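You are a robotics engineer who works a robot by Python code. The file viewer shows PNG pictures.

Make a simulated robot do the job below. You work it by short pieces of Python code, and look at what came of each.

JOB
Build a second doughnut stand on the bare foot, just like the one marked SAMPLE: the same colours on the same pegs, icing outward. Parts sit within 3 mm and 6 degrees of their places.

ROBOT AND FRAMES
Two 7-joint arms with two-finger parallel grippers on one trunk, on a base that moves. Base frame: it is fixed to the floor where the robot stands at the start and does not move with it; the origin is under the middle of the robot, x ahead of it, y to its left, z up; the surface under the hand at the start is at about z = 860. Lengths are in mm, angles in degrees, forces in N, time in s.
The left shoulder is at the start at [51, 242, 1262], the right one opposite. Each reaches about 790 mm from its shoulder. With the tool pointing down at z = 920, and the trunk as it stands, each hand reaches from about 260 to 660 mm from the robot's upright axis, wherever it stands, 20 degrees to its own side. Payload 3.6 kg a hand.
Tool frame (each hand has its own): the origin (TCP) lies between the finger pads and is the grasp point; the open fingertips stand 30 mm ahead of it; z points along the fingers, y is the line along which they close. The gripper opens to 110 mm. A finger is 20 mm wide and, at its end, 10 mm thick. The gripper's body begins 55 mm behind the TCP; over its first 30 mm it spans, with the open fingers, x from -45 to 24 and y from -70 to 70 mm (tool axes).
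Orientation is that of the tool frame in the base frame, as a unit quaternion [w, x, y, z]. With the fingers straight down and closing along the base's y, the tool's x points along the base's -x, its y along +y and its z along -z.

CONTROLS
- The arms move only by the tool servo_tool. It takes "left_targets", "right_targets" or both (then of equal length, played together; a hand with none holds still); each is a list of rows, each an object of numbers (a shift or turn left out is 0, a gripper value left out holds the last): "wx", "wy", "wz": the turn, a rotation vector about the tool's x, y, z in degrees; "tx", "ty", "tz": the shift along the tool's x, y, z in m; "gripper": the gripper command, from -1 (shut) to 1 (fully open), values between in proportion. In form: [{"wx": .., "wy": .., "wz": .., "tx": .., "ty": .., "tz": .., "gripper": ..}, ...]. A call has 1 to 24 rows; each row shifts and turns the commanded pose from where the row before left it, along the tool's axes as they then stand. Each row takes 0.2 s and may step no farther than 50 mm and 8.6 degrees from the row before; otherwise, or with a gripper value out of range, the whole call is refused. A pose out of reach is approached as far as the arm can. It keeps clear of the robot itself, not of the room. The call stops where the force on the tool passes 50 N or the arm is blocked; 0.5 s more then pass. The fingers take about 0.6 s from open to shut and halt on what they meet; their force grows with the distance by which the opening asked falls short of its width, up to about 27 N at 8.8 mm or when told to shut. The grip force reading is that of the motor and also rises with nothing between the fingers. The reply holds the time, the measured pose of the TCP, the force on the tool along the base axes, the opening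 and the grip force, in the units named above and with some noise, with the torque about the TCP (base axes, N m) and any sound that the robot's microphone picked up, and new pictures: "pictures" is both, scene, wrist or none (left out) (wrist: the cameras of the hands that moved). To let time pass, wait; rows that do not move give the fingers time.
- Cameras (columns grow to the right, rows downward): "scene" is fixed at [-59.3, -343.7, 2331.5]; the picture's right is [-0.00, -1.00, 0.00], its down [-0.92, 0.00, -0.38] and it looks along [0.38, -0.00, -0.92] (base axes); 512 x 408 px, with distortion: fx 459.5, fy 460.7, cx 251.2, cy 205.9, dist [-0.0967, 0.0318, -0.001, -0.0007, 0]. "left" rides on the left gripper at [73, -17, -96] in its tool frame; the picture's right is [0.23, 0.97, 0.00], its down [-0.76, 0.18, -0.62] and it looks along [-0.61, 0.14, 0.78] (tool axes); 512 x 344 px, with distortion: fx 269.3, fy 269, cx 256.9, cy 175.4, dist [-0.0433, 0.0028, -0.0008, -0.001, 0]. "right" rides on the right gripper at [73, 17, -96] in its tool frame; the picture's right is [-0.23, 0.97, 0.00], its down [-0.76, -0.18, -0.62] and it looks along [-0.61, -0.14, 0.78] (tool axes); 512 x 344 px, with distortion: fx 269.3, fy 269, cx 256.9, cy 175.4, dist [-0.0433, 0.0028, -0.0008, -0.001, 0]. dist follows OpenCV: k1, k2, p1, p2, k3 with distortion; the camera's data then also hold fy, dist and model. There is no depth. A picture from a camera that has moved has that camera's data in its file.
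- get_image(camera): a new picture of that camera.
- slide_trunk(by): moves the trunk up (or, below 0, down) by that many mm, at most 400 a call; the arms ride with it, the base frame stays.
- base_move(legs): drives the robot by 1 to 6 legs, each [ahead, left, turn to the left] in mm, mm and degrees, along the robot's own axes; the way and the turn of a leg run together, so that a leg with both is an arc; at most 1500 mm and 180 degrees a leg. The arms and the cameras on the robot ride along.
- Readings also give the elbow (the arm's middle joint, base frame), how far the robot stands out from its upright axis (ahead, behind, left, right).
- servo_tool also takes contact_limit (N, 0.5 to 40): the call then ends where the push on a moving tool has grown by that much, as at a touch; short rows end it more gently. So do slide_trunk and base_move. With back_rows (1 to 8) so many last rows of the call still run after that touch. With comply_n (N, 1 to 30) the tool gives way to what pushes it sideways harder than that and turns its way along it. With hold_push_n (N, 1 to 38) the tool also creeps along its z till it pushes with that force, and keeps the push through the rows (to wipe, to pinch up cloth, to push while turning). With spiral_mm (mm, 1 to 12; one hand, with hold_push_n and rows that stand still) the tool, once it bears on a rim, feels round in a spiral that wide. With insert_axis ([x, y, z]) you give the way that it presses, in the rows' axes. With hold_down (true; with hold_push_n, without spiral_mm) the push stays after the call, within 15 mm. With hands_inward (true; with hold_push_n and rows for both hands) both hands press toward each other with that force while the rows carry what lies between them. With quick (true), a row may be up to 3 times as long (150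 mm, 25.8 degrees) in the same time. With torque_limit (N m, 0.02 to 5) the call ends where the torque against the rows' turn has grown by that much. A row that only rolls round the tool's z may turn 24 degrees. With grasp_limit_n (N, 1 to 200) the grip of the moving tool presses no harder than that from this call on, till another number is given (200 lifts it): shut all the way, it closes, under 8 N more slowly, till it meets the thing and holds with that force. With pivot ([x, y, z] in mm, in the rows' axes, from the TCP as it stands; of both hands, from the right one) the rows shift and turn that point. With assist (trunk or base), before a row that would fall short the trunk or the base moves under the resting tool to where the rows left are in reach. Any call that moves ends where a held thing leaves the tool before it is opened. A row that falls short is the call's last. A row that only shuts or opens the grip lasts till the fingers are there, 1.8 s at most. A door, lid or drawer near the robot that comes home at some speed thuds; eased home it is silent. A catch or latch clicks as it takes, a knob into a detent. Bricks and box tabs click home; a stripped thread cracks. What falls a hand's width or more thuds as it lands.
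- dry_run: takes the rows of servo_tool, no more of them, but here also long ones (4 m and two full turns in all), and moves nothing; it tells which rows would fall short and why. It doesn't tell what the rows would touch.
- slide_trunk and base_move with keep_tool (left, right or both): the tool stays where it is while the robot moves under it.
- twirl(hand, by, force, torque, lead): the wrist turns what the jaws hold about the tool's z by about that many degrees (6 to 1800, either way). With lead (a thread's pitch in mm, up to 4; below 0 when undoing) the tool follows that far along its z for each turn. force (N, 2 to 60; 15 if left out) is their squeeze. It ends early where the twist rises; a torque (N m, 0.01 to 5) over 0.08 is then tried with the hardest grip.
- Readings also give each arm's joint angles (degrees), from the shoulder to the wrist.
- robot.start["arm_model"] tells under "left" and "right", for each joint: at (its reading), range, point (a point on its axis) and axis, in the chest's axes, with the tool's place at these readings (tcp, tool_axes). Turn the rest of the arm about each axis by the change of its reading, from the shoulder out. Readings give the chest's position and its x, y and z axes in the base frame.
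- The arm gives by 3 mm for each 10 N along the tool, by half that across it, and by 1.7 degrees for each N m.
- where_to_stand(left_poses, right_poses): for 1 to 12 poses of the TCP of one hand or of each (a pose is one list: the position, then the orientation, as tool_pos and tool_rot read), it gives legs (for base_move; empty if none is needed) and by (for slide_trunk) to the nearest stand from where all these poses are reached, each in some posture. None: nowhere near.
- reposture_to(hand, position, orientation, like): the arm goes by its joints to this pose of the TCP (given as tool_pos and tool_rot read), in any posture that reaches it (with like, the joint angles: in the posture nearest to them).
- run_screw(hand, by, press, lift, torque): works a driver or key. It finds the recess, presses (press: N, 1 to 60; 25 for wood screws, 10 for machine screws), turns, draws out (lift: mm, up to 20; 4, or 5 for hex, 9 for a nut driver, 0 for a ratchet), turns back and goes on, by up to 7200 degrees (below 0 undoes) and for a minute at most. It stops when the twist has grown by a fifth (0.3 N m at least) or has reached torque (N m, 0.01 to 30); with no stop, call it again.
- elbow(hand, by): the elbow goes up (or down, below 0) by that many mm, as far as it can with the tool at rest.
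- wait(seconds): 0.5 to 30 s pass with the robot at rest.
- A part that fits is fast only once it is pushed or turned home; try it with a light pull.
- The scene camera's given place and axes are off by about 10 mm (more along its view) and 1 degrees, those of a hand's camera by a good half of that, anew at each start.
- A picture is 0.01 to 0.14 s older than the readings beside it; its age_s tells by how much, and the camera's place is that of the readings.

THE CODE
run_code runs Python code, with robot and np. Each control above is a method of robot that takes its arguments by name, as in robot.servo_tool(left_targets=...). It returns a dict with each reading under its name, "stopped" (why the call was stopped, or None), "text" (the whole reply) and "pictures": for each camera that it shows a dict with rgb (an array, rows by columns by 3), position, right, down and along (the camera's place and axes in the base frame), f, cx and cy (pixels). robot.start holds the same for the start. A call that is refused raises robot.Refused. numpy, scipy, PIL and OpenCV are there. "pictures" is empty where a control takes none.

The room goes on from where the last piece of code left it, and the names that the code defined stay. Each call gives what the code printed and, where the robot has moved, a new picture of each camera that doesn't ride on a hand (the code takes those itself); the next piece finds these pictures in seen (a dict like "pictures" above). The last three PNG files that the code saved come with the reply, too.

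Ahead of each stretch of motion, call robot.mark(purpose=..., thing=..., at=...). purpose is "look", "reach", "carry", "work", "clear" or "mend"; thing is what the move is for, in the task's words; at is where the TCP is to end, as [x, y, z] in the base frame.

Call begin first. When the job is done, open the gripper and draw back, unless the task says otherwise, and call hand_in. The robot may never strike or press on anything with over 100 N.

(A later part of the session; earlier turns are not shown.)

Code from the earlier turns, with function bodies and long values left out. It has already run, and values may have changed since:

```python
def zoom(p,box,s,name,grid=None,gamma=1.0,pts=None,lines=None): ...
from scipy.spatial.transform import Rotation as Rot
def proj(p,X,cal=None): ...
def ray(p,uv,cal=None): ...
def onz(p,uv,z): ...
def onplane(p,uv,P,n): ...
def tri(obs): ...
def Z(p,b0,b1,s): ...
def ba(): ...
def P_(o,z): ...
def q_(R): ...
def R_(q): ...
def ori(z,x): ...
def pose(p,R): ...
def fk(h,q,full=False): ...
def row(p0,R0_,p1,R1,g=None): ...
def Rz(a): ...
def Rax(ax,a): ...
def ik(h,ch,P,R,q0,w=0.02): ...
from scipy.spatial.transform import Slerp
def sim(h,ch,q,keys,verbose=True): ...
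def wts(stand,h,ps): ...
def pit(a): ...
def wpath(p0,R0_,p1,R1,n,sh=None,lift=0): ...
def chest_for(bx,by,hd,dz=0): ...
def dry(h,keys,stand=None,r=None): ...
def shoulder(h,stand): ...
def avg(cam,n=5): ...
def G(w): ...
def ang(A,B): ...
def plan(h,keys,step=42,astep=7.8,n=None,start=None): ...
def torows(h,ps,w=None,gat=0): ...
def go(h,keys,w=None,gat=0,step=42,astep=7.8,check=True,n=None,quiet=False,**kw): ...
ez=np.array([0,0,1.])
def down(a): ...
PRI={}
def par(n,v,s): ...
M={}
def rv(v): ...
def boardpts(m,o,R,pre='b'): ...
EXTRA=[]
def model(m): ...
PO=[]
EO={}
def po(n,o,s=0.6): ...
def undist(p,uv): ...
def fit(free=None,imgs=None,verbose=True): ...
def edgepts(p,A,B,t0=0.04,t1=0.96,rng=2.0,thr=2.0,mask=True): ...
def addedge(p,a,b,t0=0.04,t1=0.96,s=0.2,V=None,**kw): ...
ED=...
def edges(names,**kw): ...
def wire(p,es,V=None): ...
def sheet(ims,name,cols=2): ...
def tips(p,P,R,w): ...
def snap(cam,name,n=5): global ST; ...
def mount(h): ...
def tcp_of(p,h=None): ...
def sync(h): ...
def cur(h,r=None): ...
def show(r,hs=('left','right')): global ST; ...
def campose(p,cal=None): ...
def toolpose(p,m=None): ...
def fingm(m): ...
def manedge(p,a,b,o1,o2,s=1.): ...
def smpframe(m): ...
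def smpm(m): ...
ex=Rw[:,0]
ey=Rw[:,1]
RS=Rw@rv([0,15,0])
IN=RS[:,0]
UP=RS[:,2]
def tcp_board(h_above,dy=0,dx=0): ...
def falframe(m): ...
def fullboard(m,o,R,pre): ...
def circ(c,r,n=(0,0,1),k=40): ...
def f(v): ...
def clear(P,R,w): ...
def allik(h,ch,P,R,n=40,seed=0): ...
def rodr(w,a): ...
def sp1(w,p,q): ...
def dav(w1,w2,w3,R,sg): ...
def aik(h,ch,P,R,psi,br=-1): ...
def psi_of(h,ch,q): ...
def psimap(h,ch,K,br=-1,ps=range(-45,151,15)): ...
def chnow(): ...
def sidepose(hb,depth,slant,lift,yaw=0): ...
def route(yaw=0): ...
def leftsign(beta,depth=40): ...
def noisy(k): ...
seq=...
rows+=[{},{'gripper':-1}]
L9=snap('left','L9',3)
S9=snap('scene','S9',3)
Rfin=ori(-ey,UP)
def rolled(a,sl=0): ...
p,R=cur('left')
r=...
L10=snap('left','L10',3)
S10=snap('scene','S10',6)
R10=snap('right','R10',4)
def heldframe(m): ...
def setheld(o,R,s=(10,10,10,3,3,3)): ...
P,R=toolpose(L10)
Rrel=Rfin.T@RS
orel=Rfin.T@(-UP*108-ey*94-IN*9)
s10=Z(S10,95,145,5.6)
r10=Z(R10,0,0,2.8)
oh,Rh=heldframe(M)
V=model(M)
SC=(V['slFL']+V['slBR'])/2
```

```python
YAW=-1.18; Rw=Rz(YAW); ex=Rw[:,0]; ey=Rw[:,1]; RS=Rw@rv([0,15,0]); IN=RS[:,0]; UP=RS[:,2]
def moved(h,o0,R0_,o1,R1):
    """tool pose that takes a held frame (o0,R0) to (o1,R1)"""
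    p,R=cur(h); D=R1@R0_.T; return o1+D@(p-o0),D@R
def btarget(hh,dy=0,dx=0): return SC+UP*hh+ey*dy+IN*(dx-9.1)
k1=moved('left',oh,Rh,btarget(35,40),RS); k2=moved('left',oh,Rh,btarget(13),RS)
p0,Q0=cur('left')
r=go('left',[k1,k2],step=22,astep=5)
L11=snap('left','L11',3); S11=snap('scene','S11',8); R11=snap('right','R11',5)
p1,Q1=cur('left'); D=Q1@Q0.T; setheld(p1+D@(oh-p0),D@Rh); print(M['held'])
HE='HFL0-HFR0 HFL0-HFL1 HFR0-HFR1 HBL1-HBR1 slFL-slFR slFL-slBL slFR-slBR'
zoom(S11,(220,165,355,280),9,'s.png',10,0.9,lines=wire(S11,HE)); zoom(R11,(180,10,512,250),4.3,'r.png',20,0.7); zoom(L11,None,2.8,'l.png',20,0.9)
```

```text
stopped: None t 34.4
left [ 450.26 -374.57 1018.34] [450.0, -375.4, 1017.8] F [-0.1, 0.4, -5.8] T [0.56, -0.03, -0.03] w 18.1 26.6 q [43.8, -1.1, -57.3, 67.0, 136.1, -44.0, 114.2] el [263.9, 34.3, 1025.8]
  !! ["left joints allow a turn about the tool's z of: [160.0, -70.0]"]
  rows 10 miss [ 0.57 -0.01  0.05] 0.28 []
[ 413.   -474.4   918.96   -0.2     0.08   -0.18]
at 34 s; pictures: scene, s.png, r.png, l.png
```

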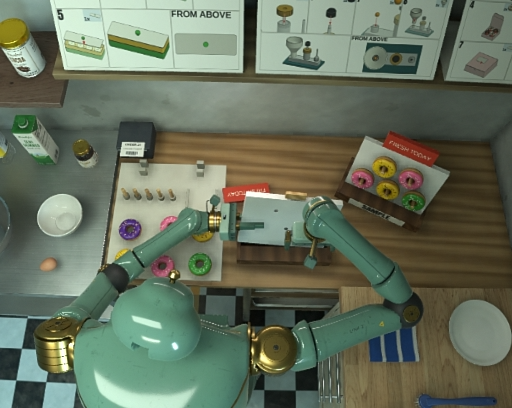

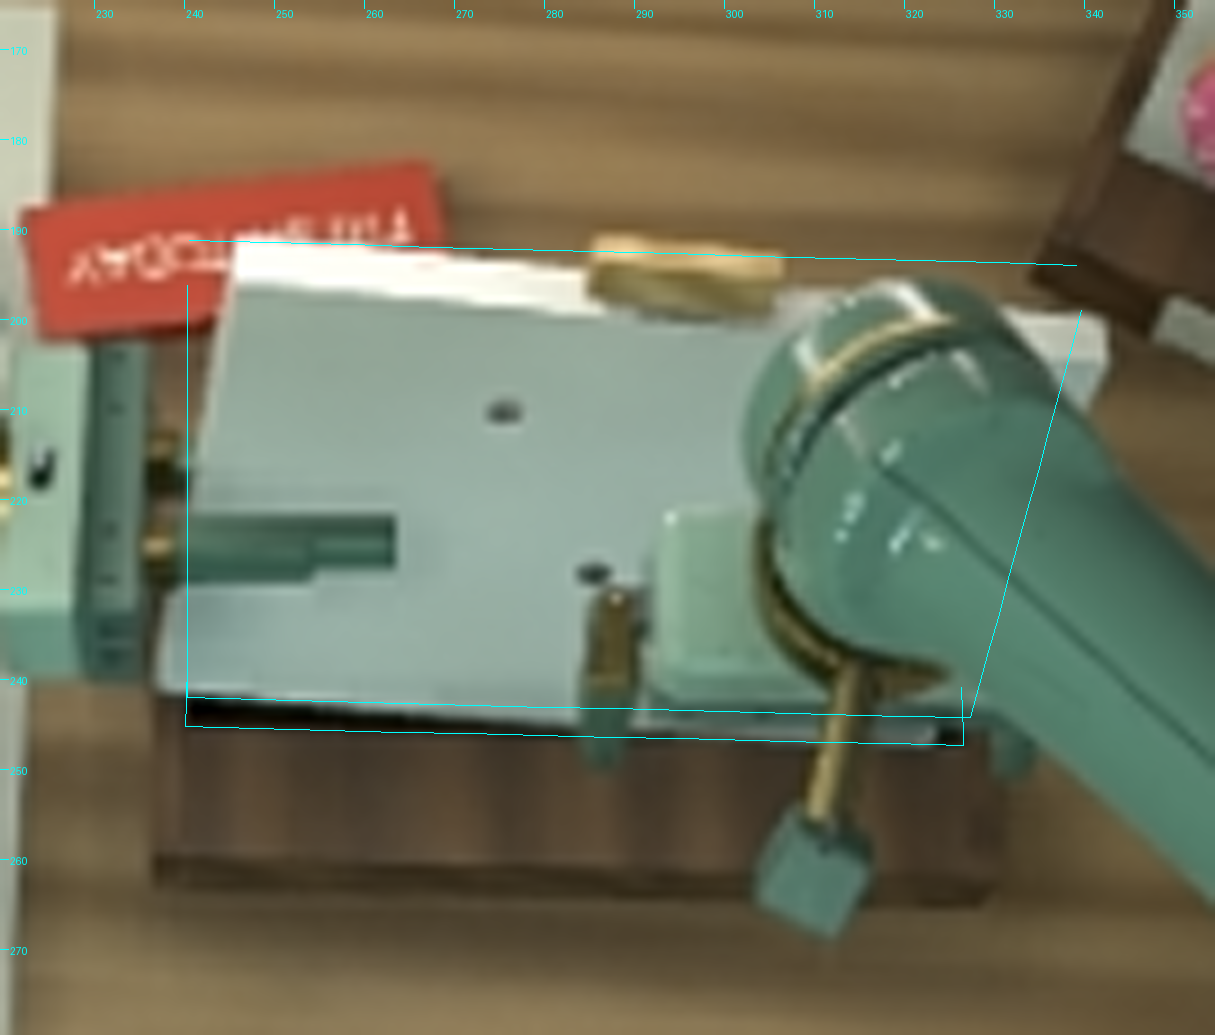

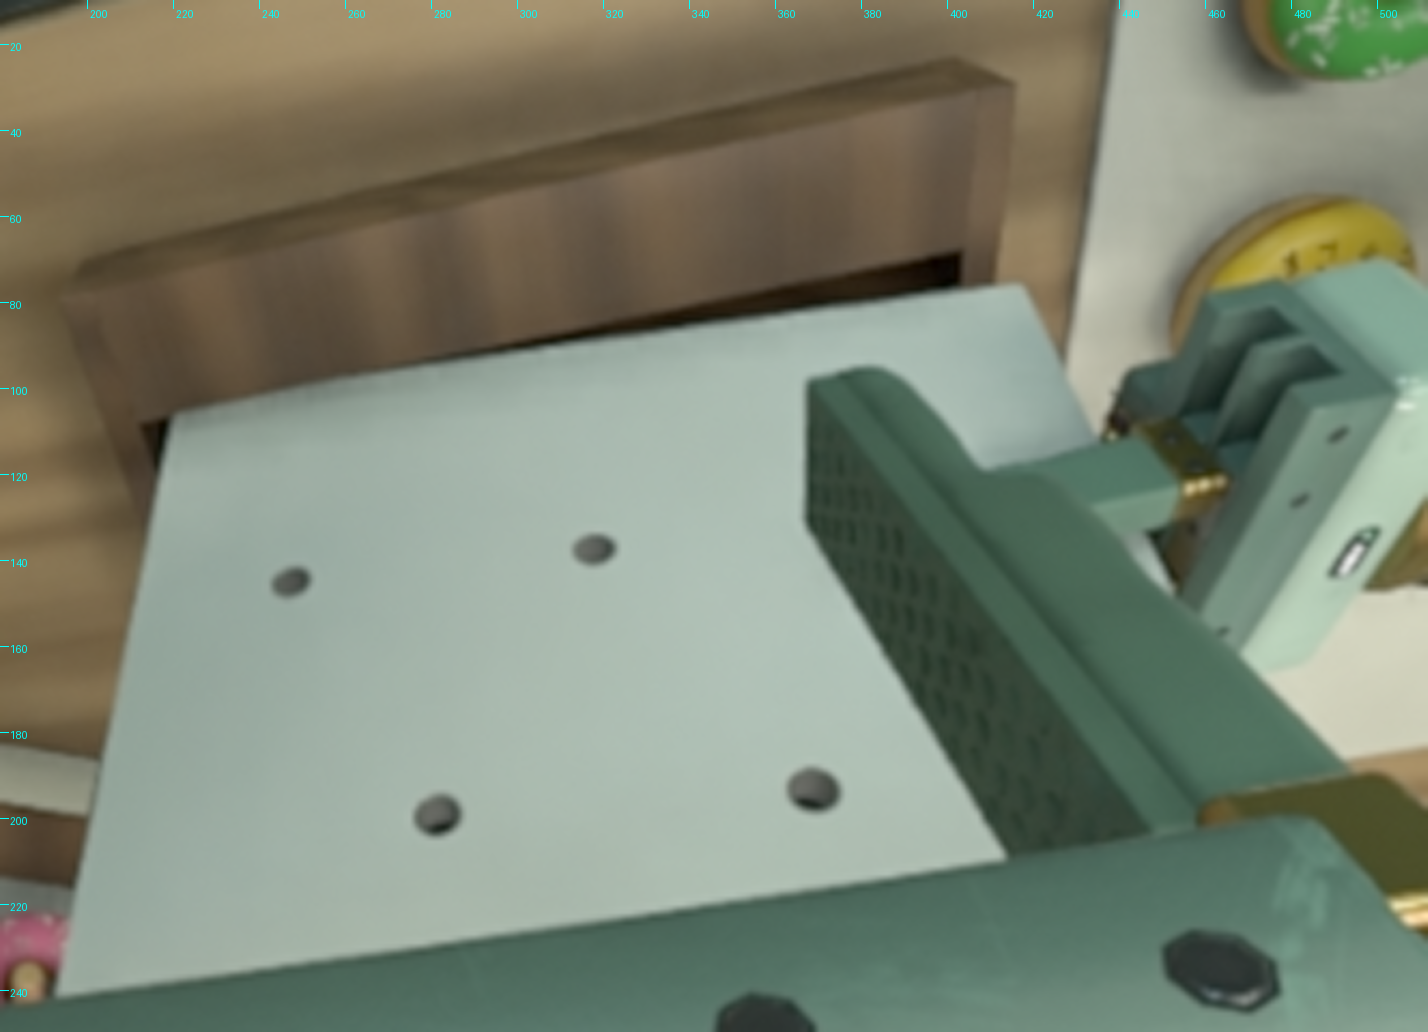

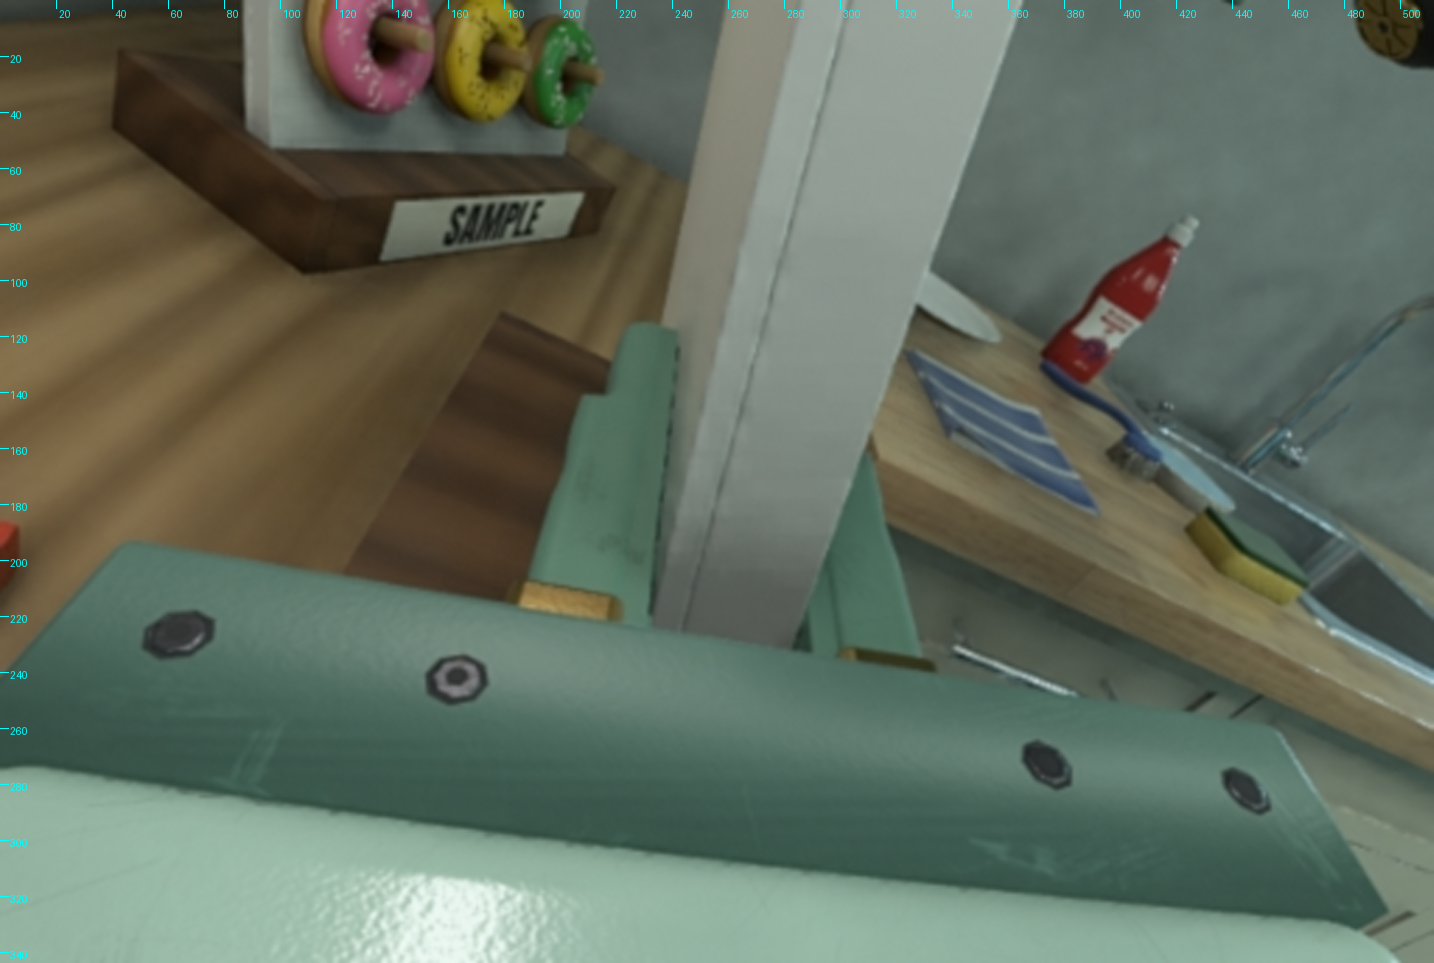

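```python
s11=Z(S11,220,165,9); r11=Z(R11,180,10,4.3)
def clearobs(pre):
    PO[:]=[o for o in PO if not o[0].startswith(pre)]
    for k in [k for k in EO if k[1].startswith(pre)]: EO.pop(k)
clearobs('H')
for k,o in [('HBL1',s11(235,240)),('HFL1',s11(231,281)),('HBR1',s11(1105,318)),('HFL0',s11(155,690)),('Hh1',s11(504,412)),('Hh4',s11(594,573)),('HFL0',r11(1021,283)),('Hh5',r11(291,581)),('Hh4',r11(594,548)),('Hh2',r11(438,814)),('Hh1',r11(814,789))]: po(k,o,.5)
PRI['held']=(M['held']+[0,8,-8,5,0,0],np.array([10,10,10,5,1,1.])); M['held']=PRI['held'][0].copy()
fit(['held'],['S11','R11'],False); noisy('R11')
ED['S11']='HBL1-HBR1:.02:.35 HFL0-HFL1:.6:.98 HFL0-HFR0:.05:.5'; ED['R11']='HFR0-HFR1:.1:.8 HFL0-HFR0:.02:.5 HFL0-HFL1:.02:.25 fFL1-fFR1 fFL1-fBL1:.02:.35 fFR1-fBR1:.02:.45 slFL-slFR:.02:.3 slFL-slBL:.05:.5'
edges(['S11','R11']); fit(['held','n_R11'],['S11','R11'])
def rep():
    V=model(M)
    for k in ('HFL0','HBL0','HFR0','HBR0','HFL1','HFR1'): print(k,RS.T@(V[k]-SC),V[k][2]-SC[2])
rep(); oh,Rh=heldframe(M); P,R=cur('left'); print('TCP in board',Rh.T@(P-oh),'rel rot',np.degrees(Rot.from_matrix(Rrel.T@R.T@Rh).as_rotvec()))
```

```text
edge S11 HFL0 HFL1 [-0.59 -0.87]
cost 20.6 57
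held [ 410.2  -462.03  908.02    5.86    0.13   -1.85] +- [0.27 0.26 0.48 0.11 0.13 0.13]
n_R11 [ 1.    0.82 -0.07 -0.08  0.12  0.04] +- [0.36 0.34 0.31 0.05 0.05 0.05]
HFL0 [ -8.54 151.18  17.06] 18.69126220472822
HBL0 [  9.66 151.1   16.98] 13.900155190512692
HFR0 [  -9.92 -127.02  -12.84] -9.838608075724096
HBR0 [   8.28 -127.1   -12.93] -14.62971508993951
HFL1 [ -7.57 126.28 248.67] 242.1522690819835
HFR1 [  -8.95 -151.92  218.76] 213.6223988015314
TCP in board [  7.46 100.25 106.39] rel rot [ 9.13  0.19 -0.27]
at 34 s; pictures: none, as the robot has not moved
```

```python
def bpose(tilt,yR,hL):
    """tilt deg (right side down), y of right bottom corner, height of left bottom corner"""
    R=Rax(IN,tilt)@RS; cR=SC-IN*9.1+ey*yR+UP*(hL-279.8*np.sin(np.radians(tilt))); return cR+R[:,1]*139.9,R
from scipy.ndimage import gaussian_filter
def hole(p,uv,rad):
    a=p['rgbf'].mean(-1); uv=np.array(uv,float)
    for it in range(3):
        yy,xx=np.mgrid[:a.shape[0],:a.shape[1]]; d=np.hypot(xx-uv[0],yy-uv[1]); k=(2.2 if it==0 else 1.5)*rad
        ring=(d>k)&(d<k+3); ins=d<=k; bg=np.median(a[ring]); dark=ins&(a<0.8*bg)
        if dark.sum()<4: return None
        lvl=np.percentile(a[dark],65); w=np.clip((0.96*bg-a)/(0.96*bg-lvl),0,1)*ins; uv=np.array([(w*xx).sum(),(w*yy).sum()])/w.sum()
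    return uv,np.sqrt(w.sum()/np.pi)
NI=[11]
def track(p0,Q0,o0,R0_):
    global oh,Rh
    NI[0]+=1; i=NI[0]; Sn=snap('scene','S%d'%i,6); Rn=snap('right','R%d'%i,4); noisy('R%d'%i)
    p1,Q1=cur('left'); D=Q1@Q0.T; setheld(p1+D@(o0-p0),D@R0_,(10,10,10,5,1,1)); clearobs('H'); V=model(M)
    for k in ('Hh1','Hh2','Hh4','Hh5'):
        o=hole(Rn,proj(Rn,V[k]),6)
        if o: po(k,(Rn,o[0]),.3)
    ED[Sn['name']]='HBL1-HBR1:.02:.35 HFL0-HFL1:.6:.98'; ED[Rn['name']]='HFR0-HFR1:.2:.8 HFL0-HFL1:.14:.3 fFL1-fFR1 fFL1-fBL1:.02:.35 fFR1-fBR1:.02:.45'
    fit(['held'],[Sn['name'],Rn['name']],False); edges([Sn['name'],Rn['name']]); fit(['held','n_R%d'%i],[Sn['name'],Rn['name']]); rep()
    oh,Rh=heldframe(M); P,R=cur('left'); print('TCP in board',Rh.T@(P-oh),'rel rot',np.degrees(Rot.from_matrix(Rrel.T@R.T@Rh).as_rotvec()),'abs',np.degrees(Rot.from_matrix(RS.T@Rh).as_rotvec()))
    zoom(Rn,(180,10,512,250),4.3,'r.png',20,0.7)
p0,Q0=cur('left')
r=go('left',[moved('left',oh,Rh,*bpose(2.2,-139.8,5.5))],n=8)
track(p0,Q0,oh,Rh)
```

```text
stopped: None t 36.3
left [ 447.03 -377.81 1011.19] [448.3, -379.2, 1011.7] F [-0.3, 0.2, -6.1] T [0.54, 0.01, 0.03] w 18.1 27.2 q [40.2, -4.0, -53.3, 64.0, 138.8, -46.8, 108.1] el [247.8, 18.8, 1016.3]
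  !! ["left joints allow a turn about the tool's z of: [110.0, -80.0]"]
  rows 8 miss [-0.22  0.95  0.64] 0.27 []
  edge S12 HFL0 HFL1 [-0.55 -0.86]
cost 16.8 35
held [ 408.36 -467.41  903.15    5.12   -0.21   -1.56] +- [0.48 0.32 0.45 0.12 0.22 0.15]
n_R12 [ 1.06  0.72 -0.09 -0.08  0.11  0.03] +- [0.37 0.35 0.32 0.05 0.05 0.05]
HFL0 [ -9.2  145.95  10.01] 12.047304250451589
HBL0 [  9.   145.89  10.04] 7.368622476703081
HFR0 [ -10.06 -132.64  -16.1 ] -12.944128669096926
HBR0 [   8.13 -132.7   -16.07] -17.622810442845434
HFL1 [ -9.67 124.21 241.93] 236.19135124618435
HFR1 [ -10.54 -154.37  215.83] 211.1999183266356
TCP in board [  7.5  100.64 104.94] rel rot [12.51  0.08 -0.31] abs [ 5.35 -0.11 -0.18]
at 36 s; pictures: scene, r.png
```

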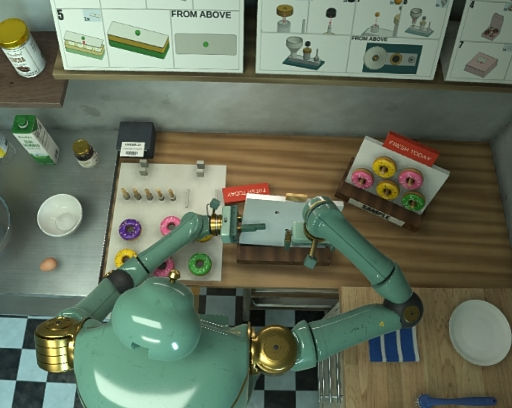

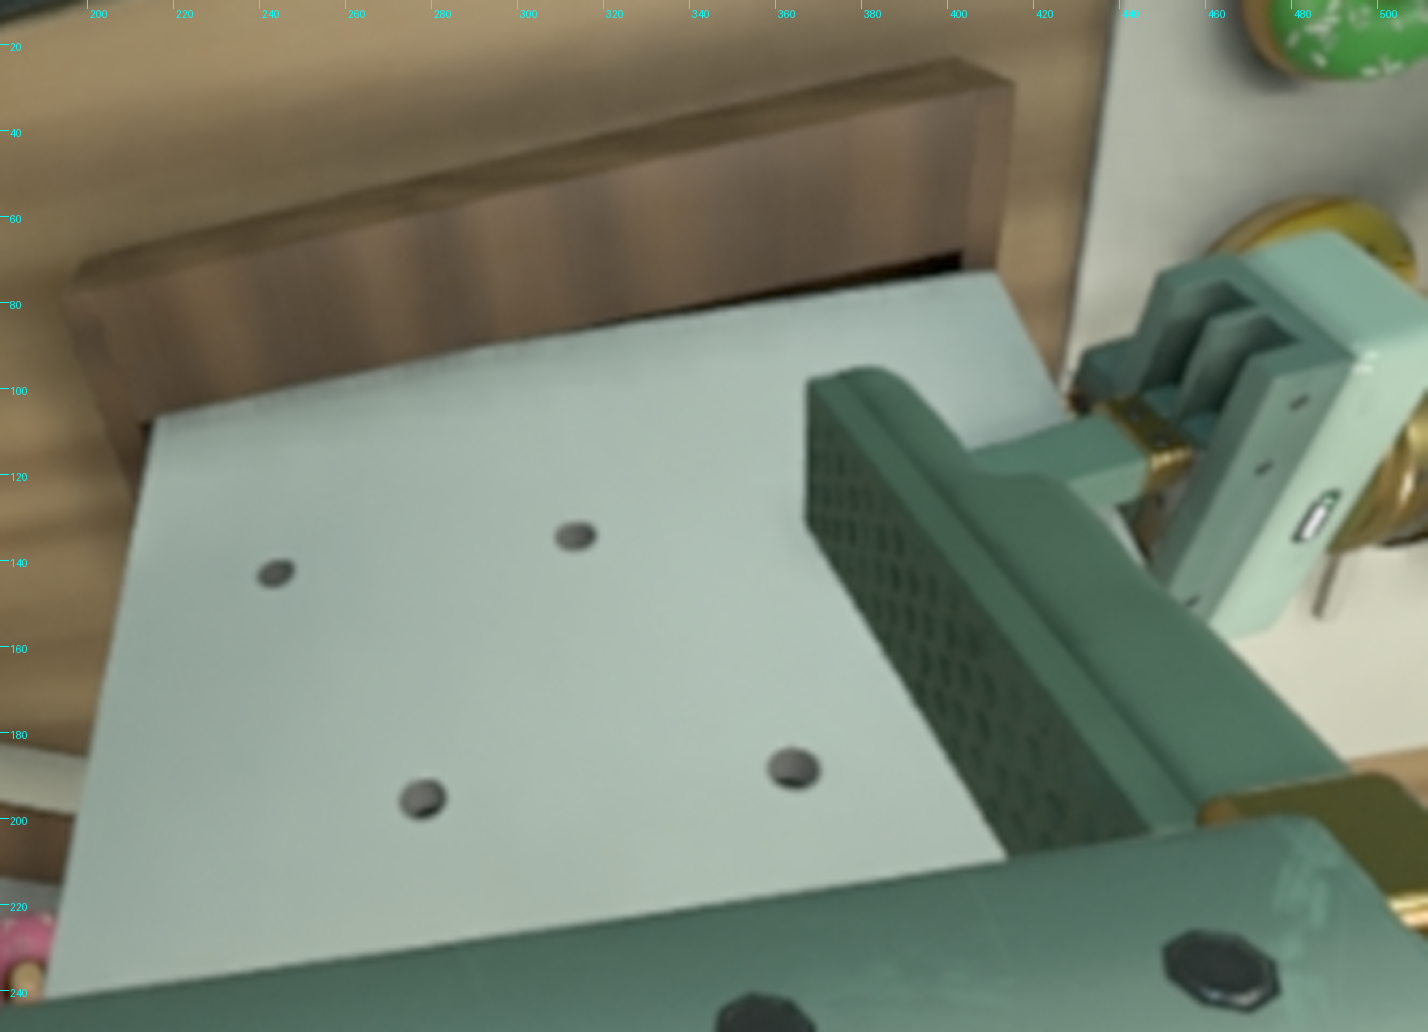

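```python
P,R=cur('left'); D=Rax(IN,2.2); o2=P+D@(oh-P); R2=D@Rh
def topgrip(o,R,d=0): return o+R[:,0]*9.1+R[:,2]*(233-22+d),ori(-R[:,2],-R[:,1])
Pg,Rg=topgrip(o2,R2); print(Pg,topgrip(o2,R2,100)[0])
pc,Rc=cur('right'); Rm=Slerp([0,1],Rot.from_matrix([Rc,Rg]))(.9).as_matrix()
robot.mark(purpose='mend',thing='board of the doughnut stand, top edge',at=Pg.round().tolist())
r=go('right',[(topgrip(o2,R2,100)[0]+[-18,0,4],Rm),topgrip(o2,R2,66),topgrip(o2,R2,0)],w=56,step=36)
print(r['left_wrist_force'],r['left_ft_torque'])
S13=snap('scene','S13',8); R13=snap('right','R13',4); L13=snap('left','L13',3)
setheld(o2,R2,(10,10,10,5,1,1)); clearobs('H')
TE='HFL1-HFR1 HBL1-HBR1 HtFR0-HtFR1 HtFR1-HtBR1 HtBR0-HtBR1 HtFR0-HtBR0 HFL0-HFL1 slFL-slFR slFL-slBL fFL1-fBL1'
zoom(S13,(220,165,355,280),9,'s.png',10,0.9,lines=wire(S13,HE)); zoom(R13,None,2.8,'r.png',20,0.7,lines=wire(R13,TE))
```

```text
[ 469.51 -492.01 1099.69] [ 494.69 -505.67 1195.5 ]
stopped: None t 41.7
right [ 468.15 -488.43 1101.46] [470.6, -488.9, 1102.0] F [-0.3, 0.3, -0.7] T [0.01, 0.0, -0.01] w 55.4 0.0 q [103.2, 51.9, -97.6, 85.8, 150.5, -119.8, -13.6] el [258.1, -643.9, 1287.6]
  !! ["right joints allow a turn about the tool's z of: [210.0, -190.0]"]
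  rows 15 miss [-1.36  3.58  1.77] 0.13 []
[-0.2, -0.3, -5.2] [0.43, -0.01, 0.02]
at 42 s; pictures: scene, s.png, r.png
```

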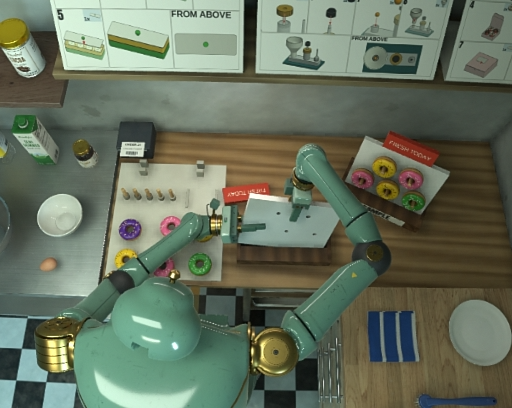

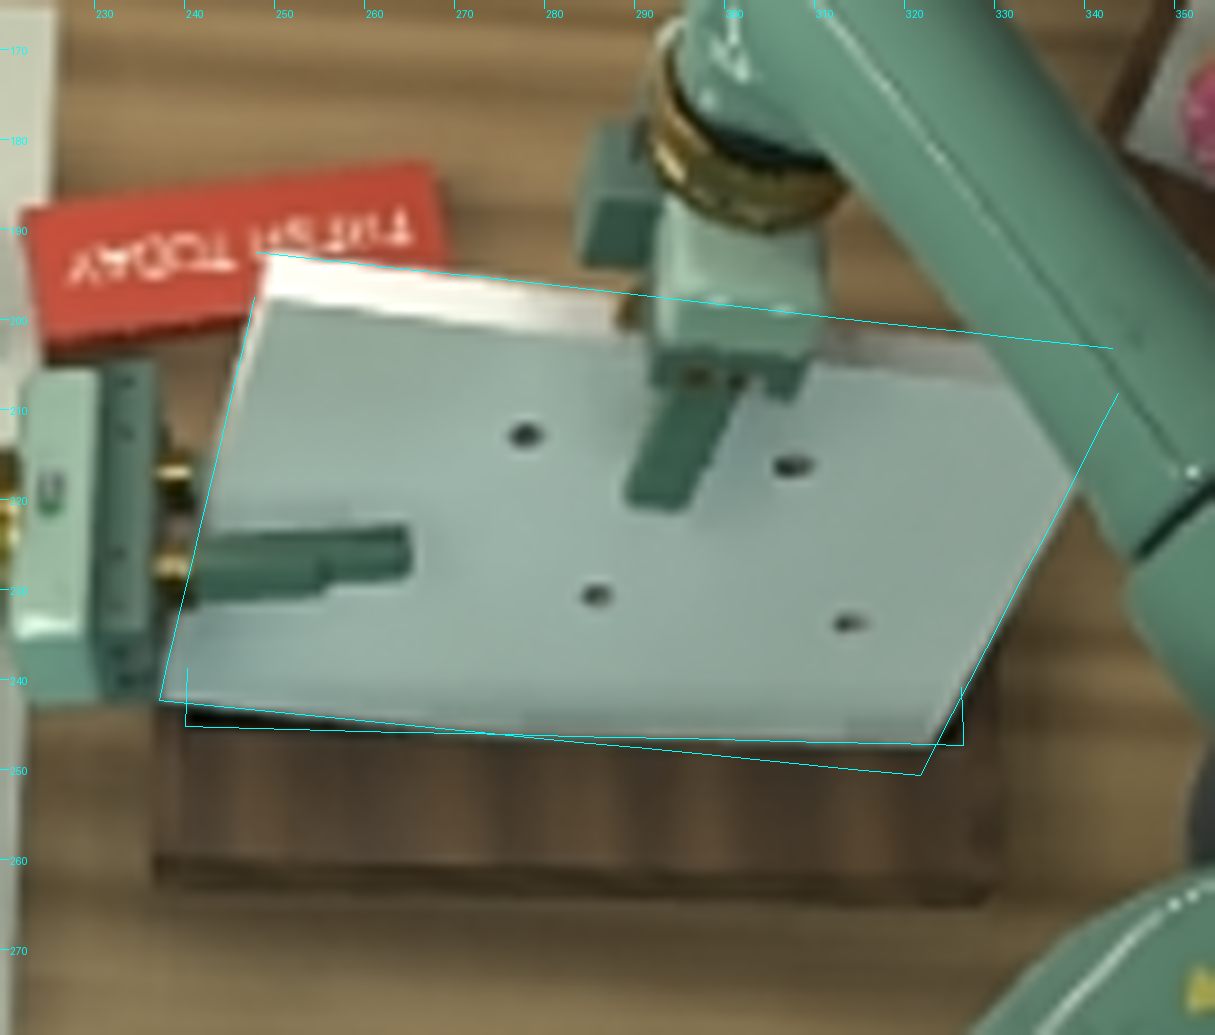

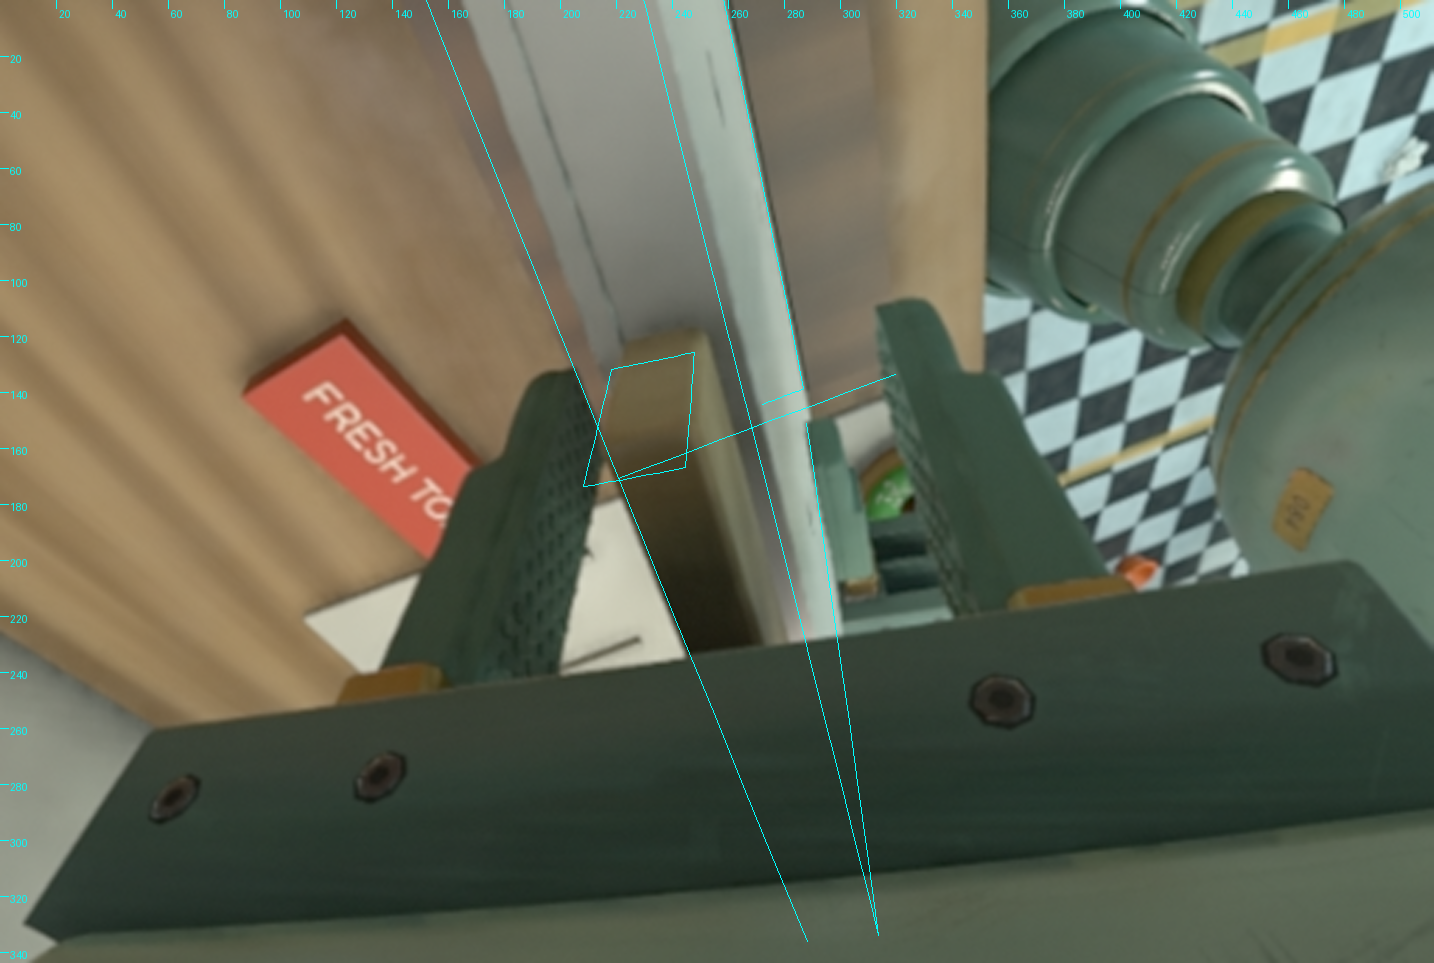

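```python
s13=Z(S13,220,165,9); r13=Z(R13,0,0,2.8); noisy('R13')
for k,o in [('Hh1',s13(526,434)),('Hh2',s13(793,466)),('Hh4',s13(596,596)),('Hh5',s13(849,623))]: po(k,(S13,hole(S13,o[1],2.2)[0]),.3)
for k,o in [('HBL1',s13(267,254)),('HFL0',s13(165,700))]: po(k,o,.6)
for k,o in [('HtFR0',r13(709,326)),('HtBR0',r13(624,344)),('HtFR1',r13(700,449)),('HtBR1',r13(603,466))]: po(k,o,1.5)
manedge(R13,'HBL1','HBR1',r13(464,0),r13(596,370)); manedge(R13,'HFL1','HFR1',r13(655,0),r13(808,640),1.5)
fit(['held'],['S13','R13'],False); ED['S13']='HBL1-HBR1:.02:.35 HFR0-HFR1:.15:.75'; ED['R13']='sBL1-sBR1 sFR1-sBR1 sFL1-sFR1 mBR-mFR:.02:.15'
edges(['S13','R13']); fit(['held','n_R13'],['S13','R13']); rep(); oh,Rh=heldframe(M)
P,R=toolpose(R13); print('TCP in board',Rh.T@(P-oh),'rot',np.degrees(Rot.from_matrix(R.T@topgrip(oh,Rh)[1]).as_rotvec()),'abs',np.degrees(Rot.from_matrix(RS.T@Rh).as_rotvec()))
```

```text
pt HFL0 S13 [-1.16 -0.44]
  pt HtFR0 R13 [0.03 1.87]
  pt HtBR0 R13 [0.31 1.81]
  pt HtFR1 R13 [ 1.59 -3.01]
  pt HtBR1 R13 [-1.4  -1.93]
  edge R13 HBL1 HBR1 [2.84 0.54]
  edge R13 HFL1 HFR1 [-5.71 -3.77]
  edge R13 sFR1 sBR1 [1.38 0.38]
  edge R13 sFL1 sFR1 [-0.07 -0.66]
cost 32.6 49
held [ 407.46 -461.05  900.54    8.03   -0.62   -2.49] +- [1.19 0.76 1.23 0.33 0.29 0.27]
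n_R13 [-0.19  0.49  0.16 -0.04 -0.02 -0.01] +- [0.37 0.35 0.45 0.05 0.05 0.06]
HFL0 [ -9.25 151.39  14.64] 16.53952232157883
HBL0 [  8.94 151.28  14.78] 11.96203867792633
HFR0 [ -10.65 -125.4   -26.31] -22.658382530887707
HBR0 [   7.54 -125.51  -26.18] -27.235866174540092
HFL1 [-11.19 117.31 245.07] 239.61363657486106
HFR1 [ -12.59 -159.48  204.11] 200.41573172239453
TCP in board [  9.23   5.41 211.64] rot [ 0.3  -0.74  0.03] abs [ 8.42 -0.45 -0.32]
at 42 s; pictures: none, as the robot has not moved
```

```python
p,R=cur('right'); Pg,Rg=topgrip(oh,Rh); Pg=Pg+(p-P)-IN*0.5
r=robot.servo_tool(right_targets=[row(p,R,Pg,Rg,G(32)),{'gripper':-1}]); show(r)
if abs(r['right_gripper_width']-18)<1.5:
    robot.mark(purpose='clear',thing='board of the doughnut stand',at=[430,-235,1050])
    p,R=cur('left')
    ps=plan('left',[(p+ey*80+ez*8,R),([425,-235,1045],Rax(ex,6)@Rfin)],step=36)
    r=robot.servo_tool(left_targets=[{'gripper':G(56)}]+torows('left',ps)); show(r)
S14=snap('scene','S14',8); R14=snap('right','R14',4); L14=snap('left','L14',4)
zoom(S14,(220,165,355,280),9,'s.png',10,0.9,lines=wire(S14,HE)); zoom(L14,None,2.8,'l.png',20,0.7,lines=wire(L14,'HFL0-HFL1 HBL0-HBL1 HFL0-HBL0 slFL-slFR slFL-slBL fFL1-fBL1 fFL1-fFR1 fBL1-fBR1'))
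```

```text
stopped: None t 42.4
left [ 447.97 -379.04 1013.07] [448.2, -380.2, 1012.9] F [0.9, -1.8, -4.7] T [0.42, 0.04, 0.02] w 17.7 27.3 q [39.8, -4.4, -52.7, 64.1, 138.1, -46.9, 108.4] el [246.1, 20.1, 1017.3]
right [ 468.62 -493.94 1100.44] [468.5, -493.3, 1101.6] F [0.5, 1.8, 2.3] T [0.03, 0.09, 0.1] w 18.1 27.3 q [102.8, 52.6, -97.2, 85.6, 150.5, -119.8, -14.7] el [253.5, -649.1, 1286.9]
  !! ["right joints allow a turn about the tool's z of: [210.0, -190.0]"]
stopped: None t 45.1
left [ 423.11 -236.16 1043.54] [423.8, -235.1, 1043.4] F [-0.4, -0.1, 0.6] T [0.0, -0.03, -0.05] w 56.0 0.0 q [47.3, 28.4, -63.5, 98.9, 130.5, -38.5, 133.6] el [262.6, 189.1, 1057.4]
right [ 469.17 -494.45 1099.54] [469.2, -495.4, 1101.1] F [0.3, 1.3, 0.6] T [-0.23, 0.06, 0.1] w 18.1 26.8 q [102.6, 52.5, -97.4, 85.7, 149.9, -119.7, -14.6] el [253.5, -649.1, 1286.9]
  !! ["left joints allow a turn about the tool's z of: [330.0, -70.0]"]
at 45 s; pictures: scene, s.png, l.png
```

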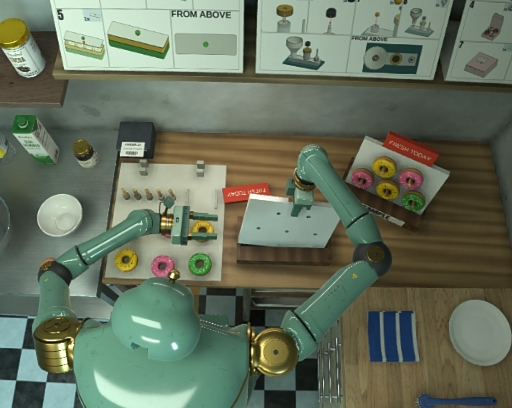

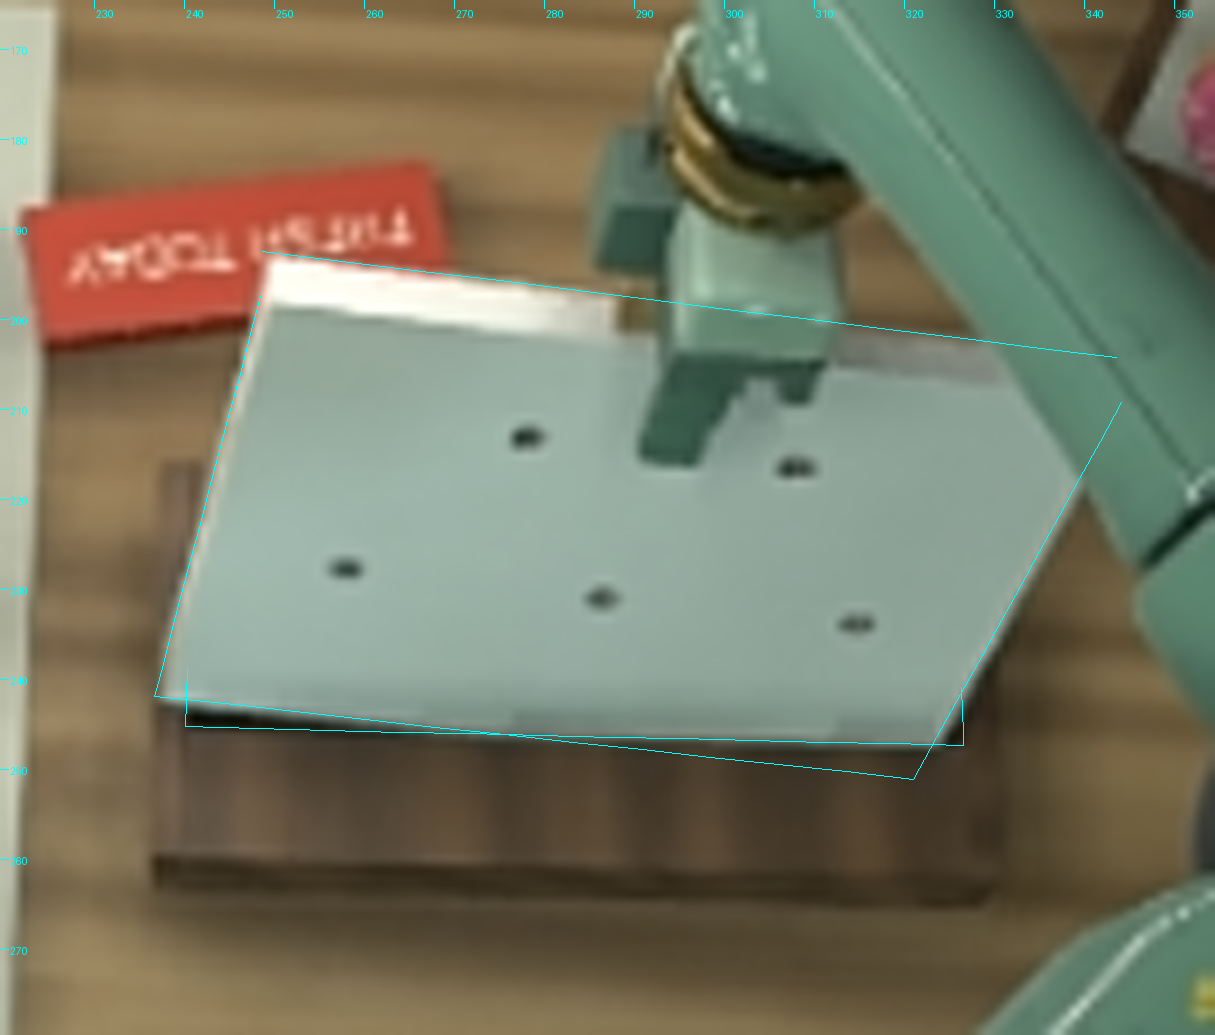

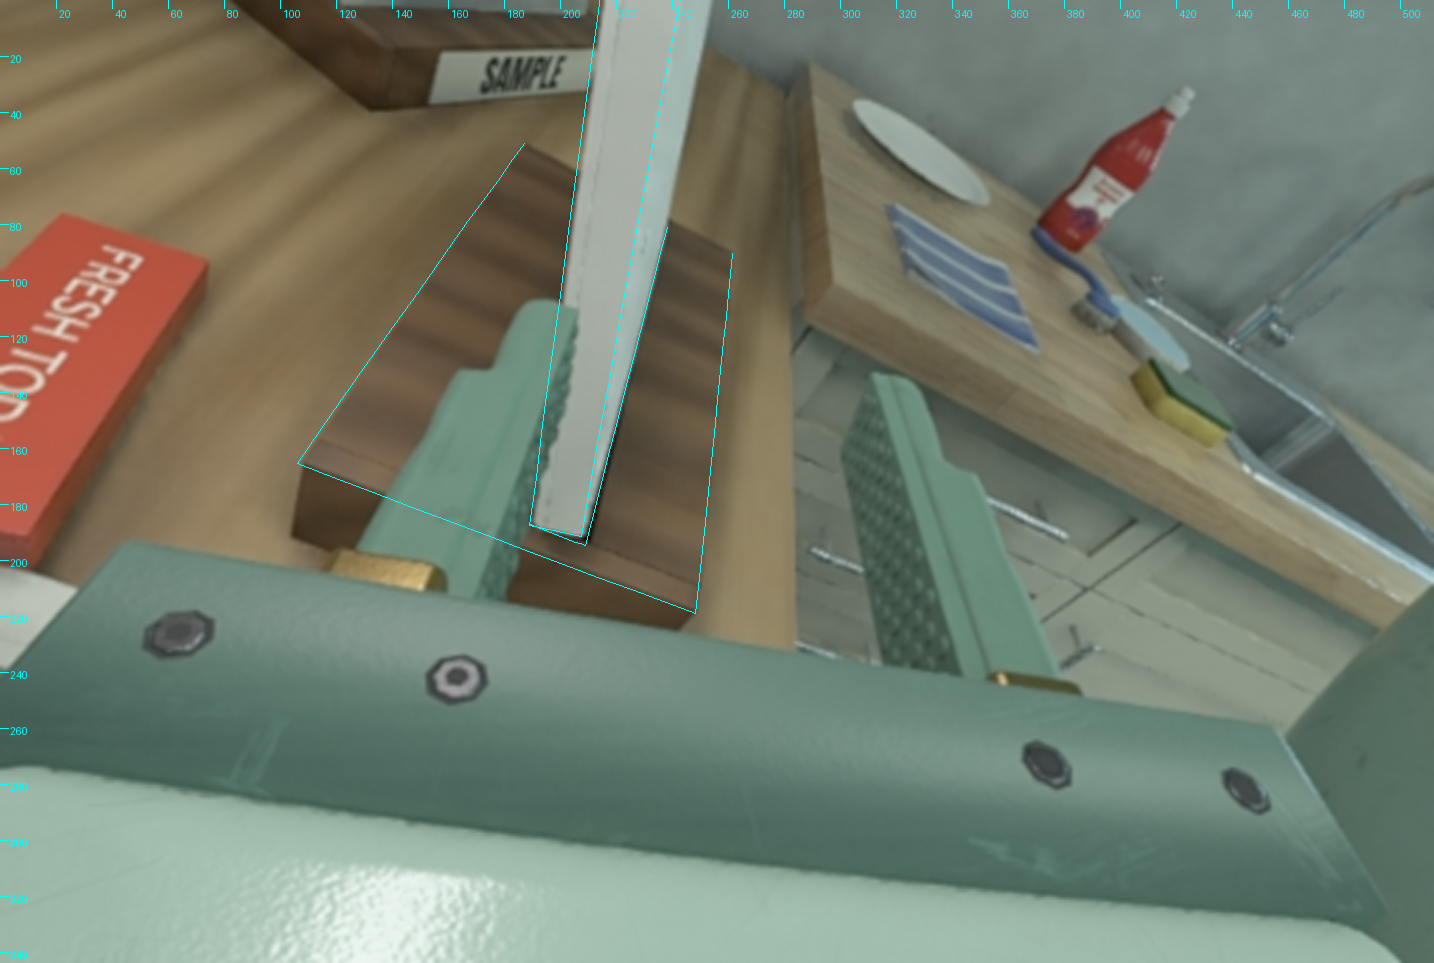

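```python
def fitboard(Sn,Ln,o,R,bottom=True,sig=(5,5,5,3,.4,.4)):
    global oh,Rh
    setheld(o,R,sig); clearobs('H'); noisy(Ln['name']); V=model(M); ims=[Sn['name'],Ln['name']]
    for k in ('Hh1','Hh2','Hh3','Hh4','Hh5'):
        q=hole(Sn,proj(Sn,V[k]),2.0)
        if q: po(k,(Sn,q[0]),.25)
    ED[ims[0]]='HBL1-HBR1:.02:.35 HFR0-HFR1:.18:.7 HBL0-HBL1:.2:.95'; ED[ims[1]]='HBL0-HBL1:.5:.8 fFL1-fFR1 fBL1-fBR1 fFL1-fBL1 fFR1-fBR1:.02:.3 '+('HFL0-HBL0:.1:.8' if bottom else '')
    fit(['held'],ims,False); edges(ims); fit(['held','n_'+ims[1]],ims); rep(); oh,Rh=heldframe(M)
    P,R=cur('right'); print('TCP in board',Rh.T@(P-oh),'rot',np.degrees(Rot.from_matrix(R.T@topgrip(oh,Rh)[1]).as_rotvec()),'abs',np.degrees(Rot.from_matrix(RS.T@Rh).as_rotvec()))
fitboard(S14,L14,oh,Rh)
robot.mark(purpose='carry',thing='board of the doughnut stand, into the slot of the foot',at=(SC+UP*185).round().tolist())
p0,Q0=cur('right')
r=go('right',[moved('right',oh,Rh,*bpose(5,-132,9)),moved('right',oh,Rh,*bpose(1.6,-139.7,5))],n=8)
S15=snap('scene','S15',8); L15=snap('left','L15',4); R15=snap('right','R15',2); p1,Q1=cur('right'); D=Q1@Q0.T
fitboard(S15,L15,p1+D@(oh-p0),D@Rh)
zoom(S15,(220,165,355,280),9,'s.png',10,0.7); zoom(L15,(130,60,300,230),6,'l.png',20,0.7)
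```

```text
cost 15.4 41
held [ 407.3  -463.06  897.07    8.18   -0.42   -2.06] +- [0.56 0.53 0.53 0.23 0.19 0.16]
n_L14 [-1.    0.46 -0.31 -0.06  0.01  0.03] +- [0.34 0.28 0.37 0.05 0.05 0.06]
HFL0 [ -9.53 149.37  11.32] 13.397600995185712
HBL0 [  8.67 149.4   11.4 ] 8.768216493486534
HFR0 [  -8.82 -127.41  -29.74] -26.44531484583422
HBR0 [   9.37 -127.37  -29.66] -31.074699347533397
HFL1 [-10.51 115.19 241.73] 236.2168442370213
HFR1 [  -9.81 -161.59  200.67] 196.37392839600136
TCP in board [  8.88   1.27 213.84] rot [-0.12 -0.74 -0.01] abs [ 8.44 -0.25  0.13]
stopped: None t 47.1
right [ 472.1  -480.89 1109.86] [473.3, -480.3, 1110.9] F [-2.4, 0.0, -5.1] T [0.09, -0.06, 0.03] w 18.1 27.2 q [105.6, 48.3, -100.1, 85.7, 150.4, -123.1, -9.2] el [270.9, -630.0, 1297.5]
  !! ["right joints allow a turn about the tool's z of: [210.0, -190.0]"]
  rows 8 miss [-1.51 -0.92 -1.35] 0.97 []
cost 11.9 41
held [ 409.41 -470.63  904.75    2.64   -0.11   -0.78] +- [0.55 0.49 0.53 0.22 0.19 0.16]
n_L15 [-0.9   0.51 -0.33 -0.06  0.    0.03] +- [0.34 0.28 0.37 0.04 0.05 0.06]
HFL0 [ -8.8  143.2    5.51] 7.59702196697549
HBL0 [  9.4  143.18   5.53] 2.904729528978919
HFR0 [  -9.15 -136.28   -7.93] -5.28861692775763
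HBR0 [   9.05 -136.3    -7.91] -9.9809093657542
HFL1 [ -9.04 132.02 238.18] 232.4023642389326
HFR1 [  -9.39 -147.46  224.74] 219.51672534419947
TCP in board [  7.88   1.35 214.58] rot [-0.   -0.94 -0.11] abs [ 2.75 -0.06 -0.07]
at 47 s; pictures: scene, s.png, l.png
```

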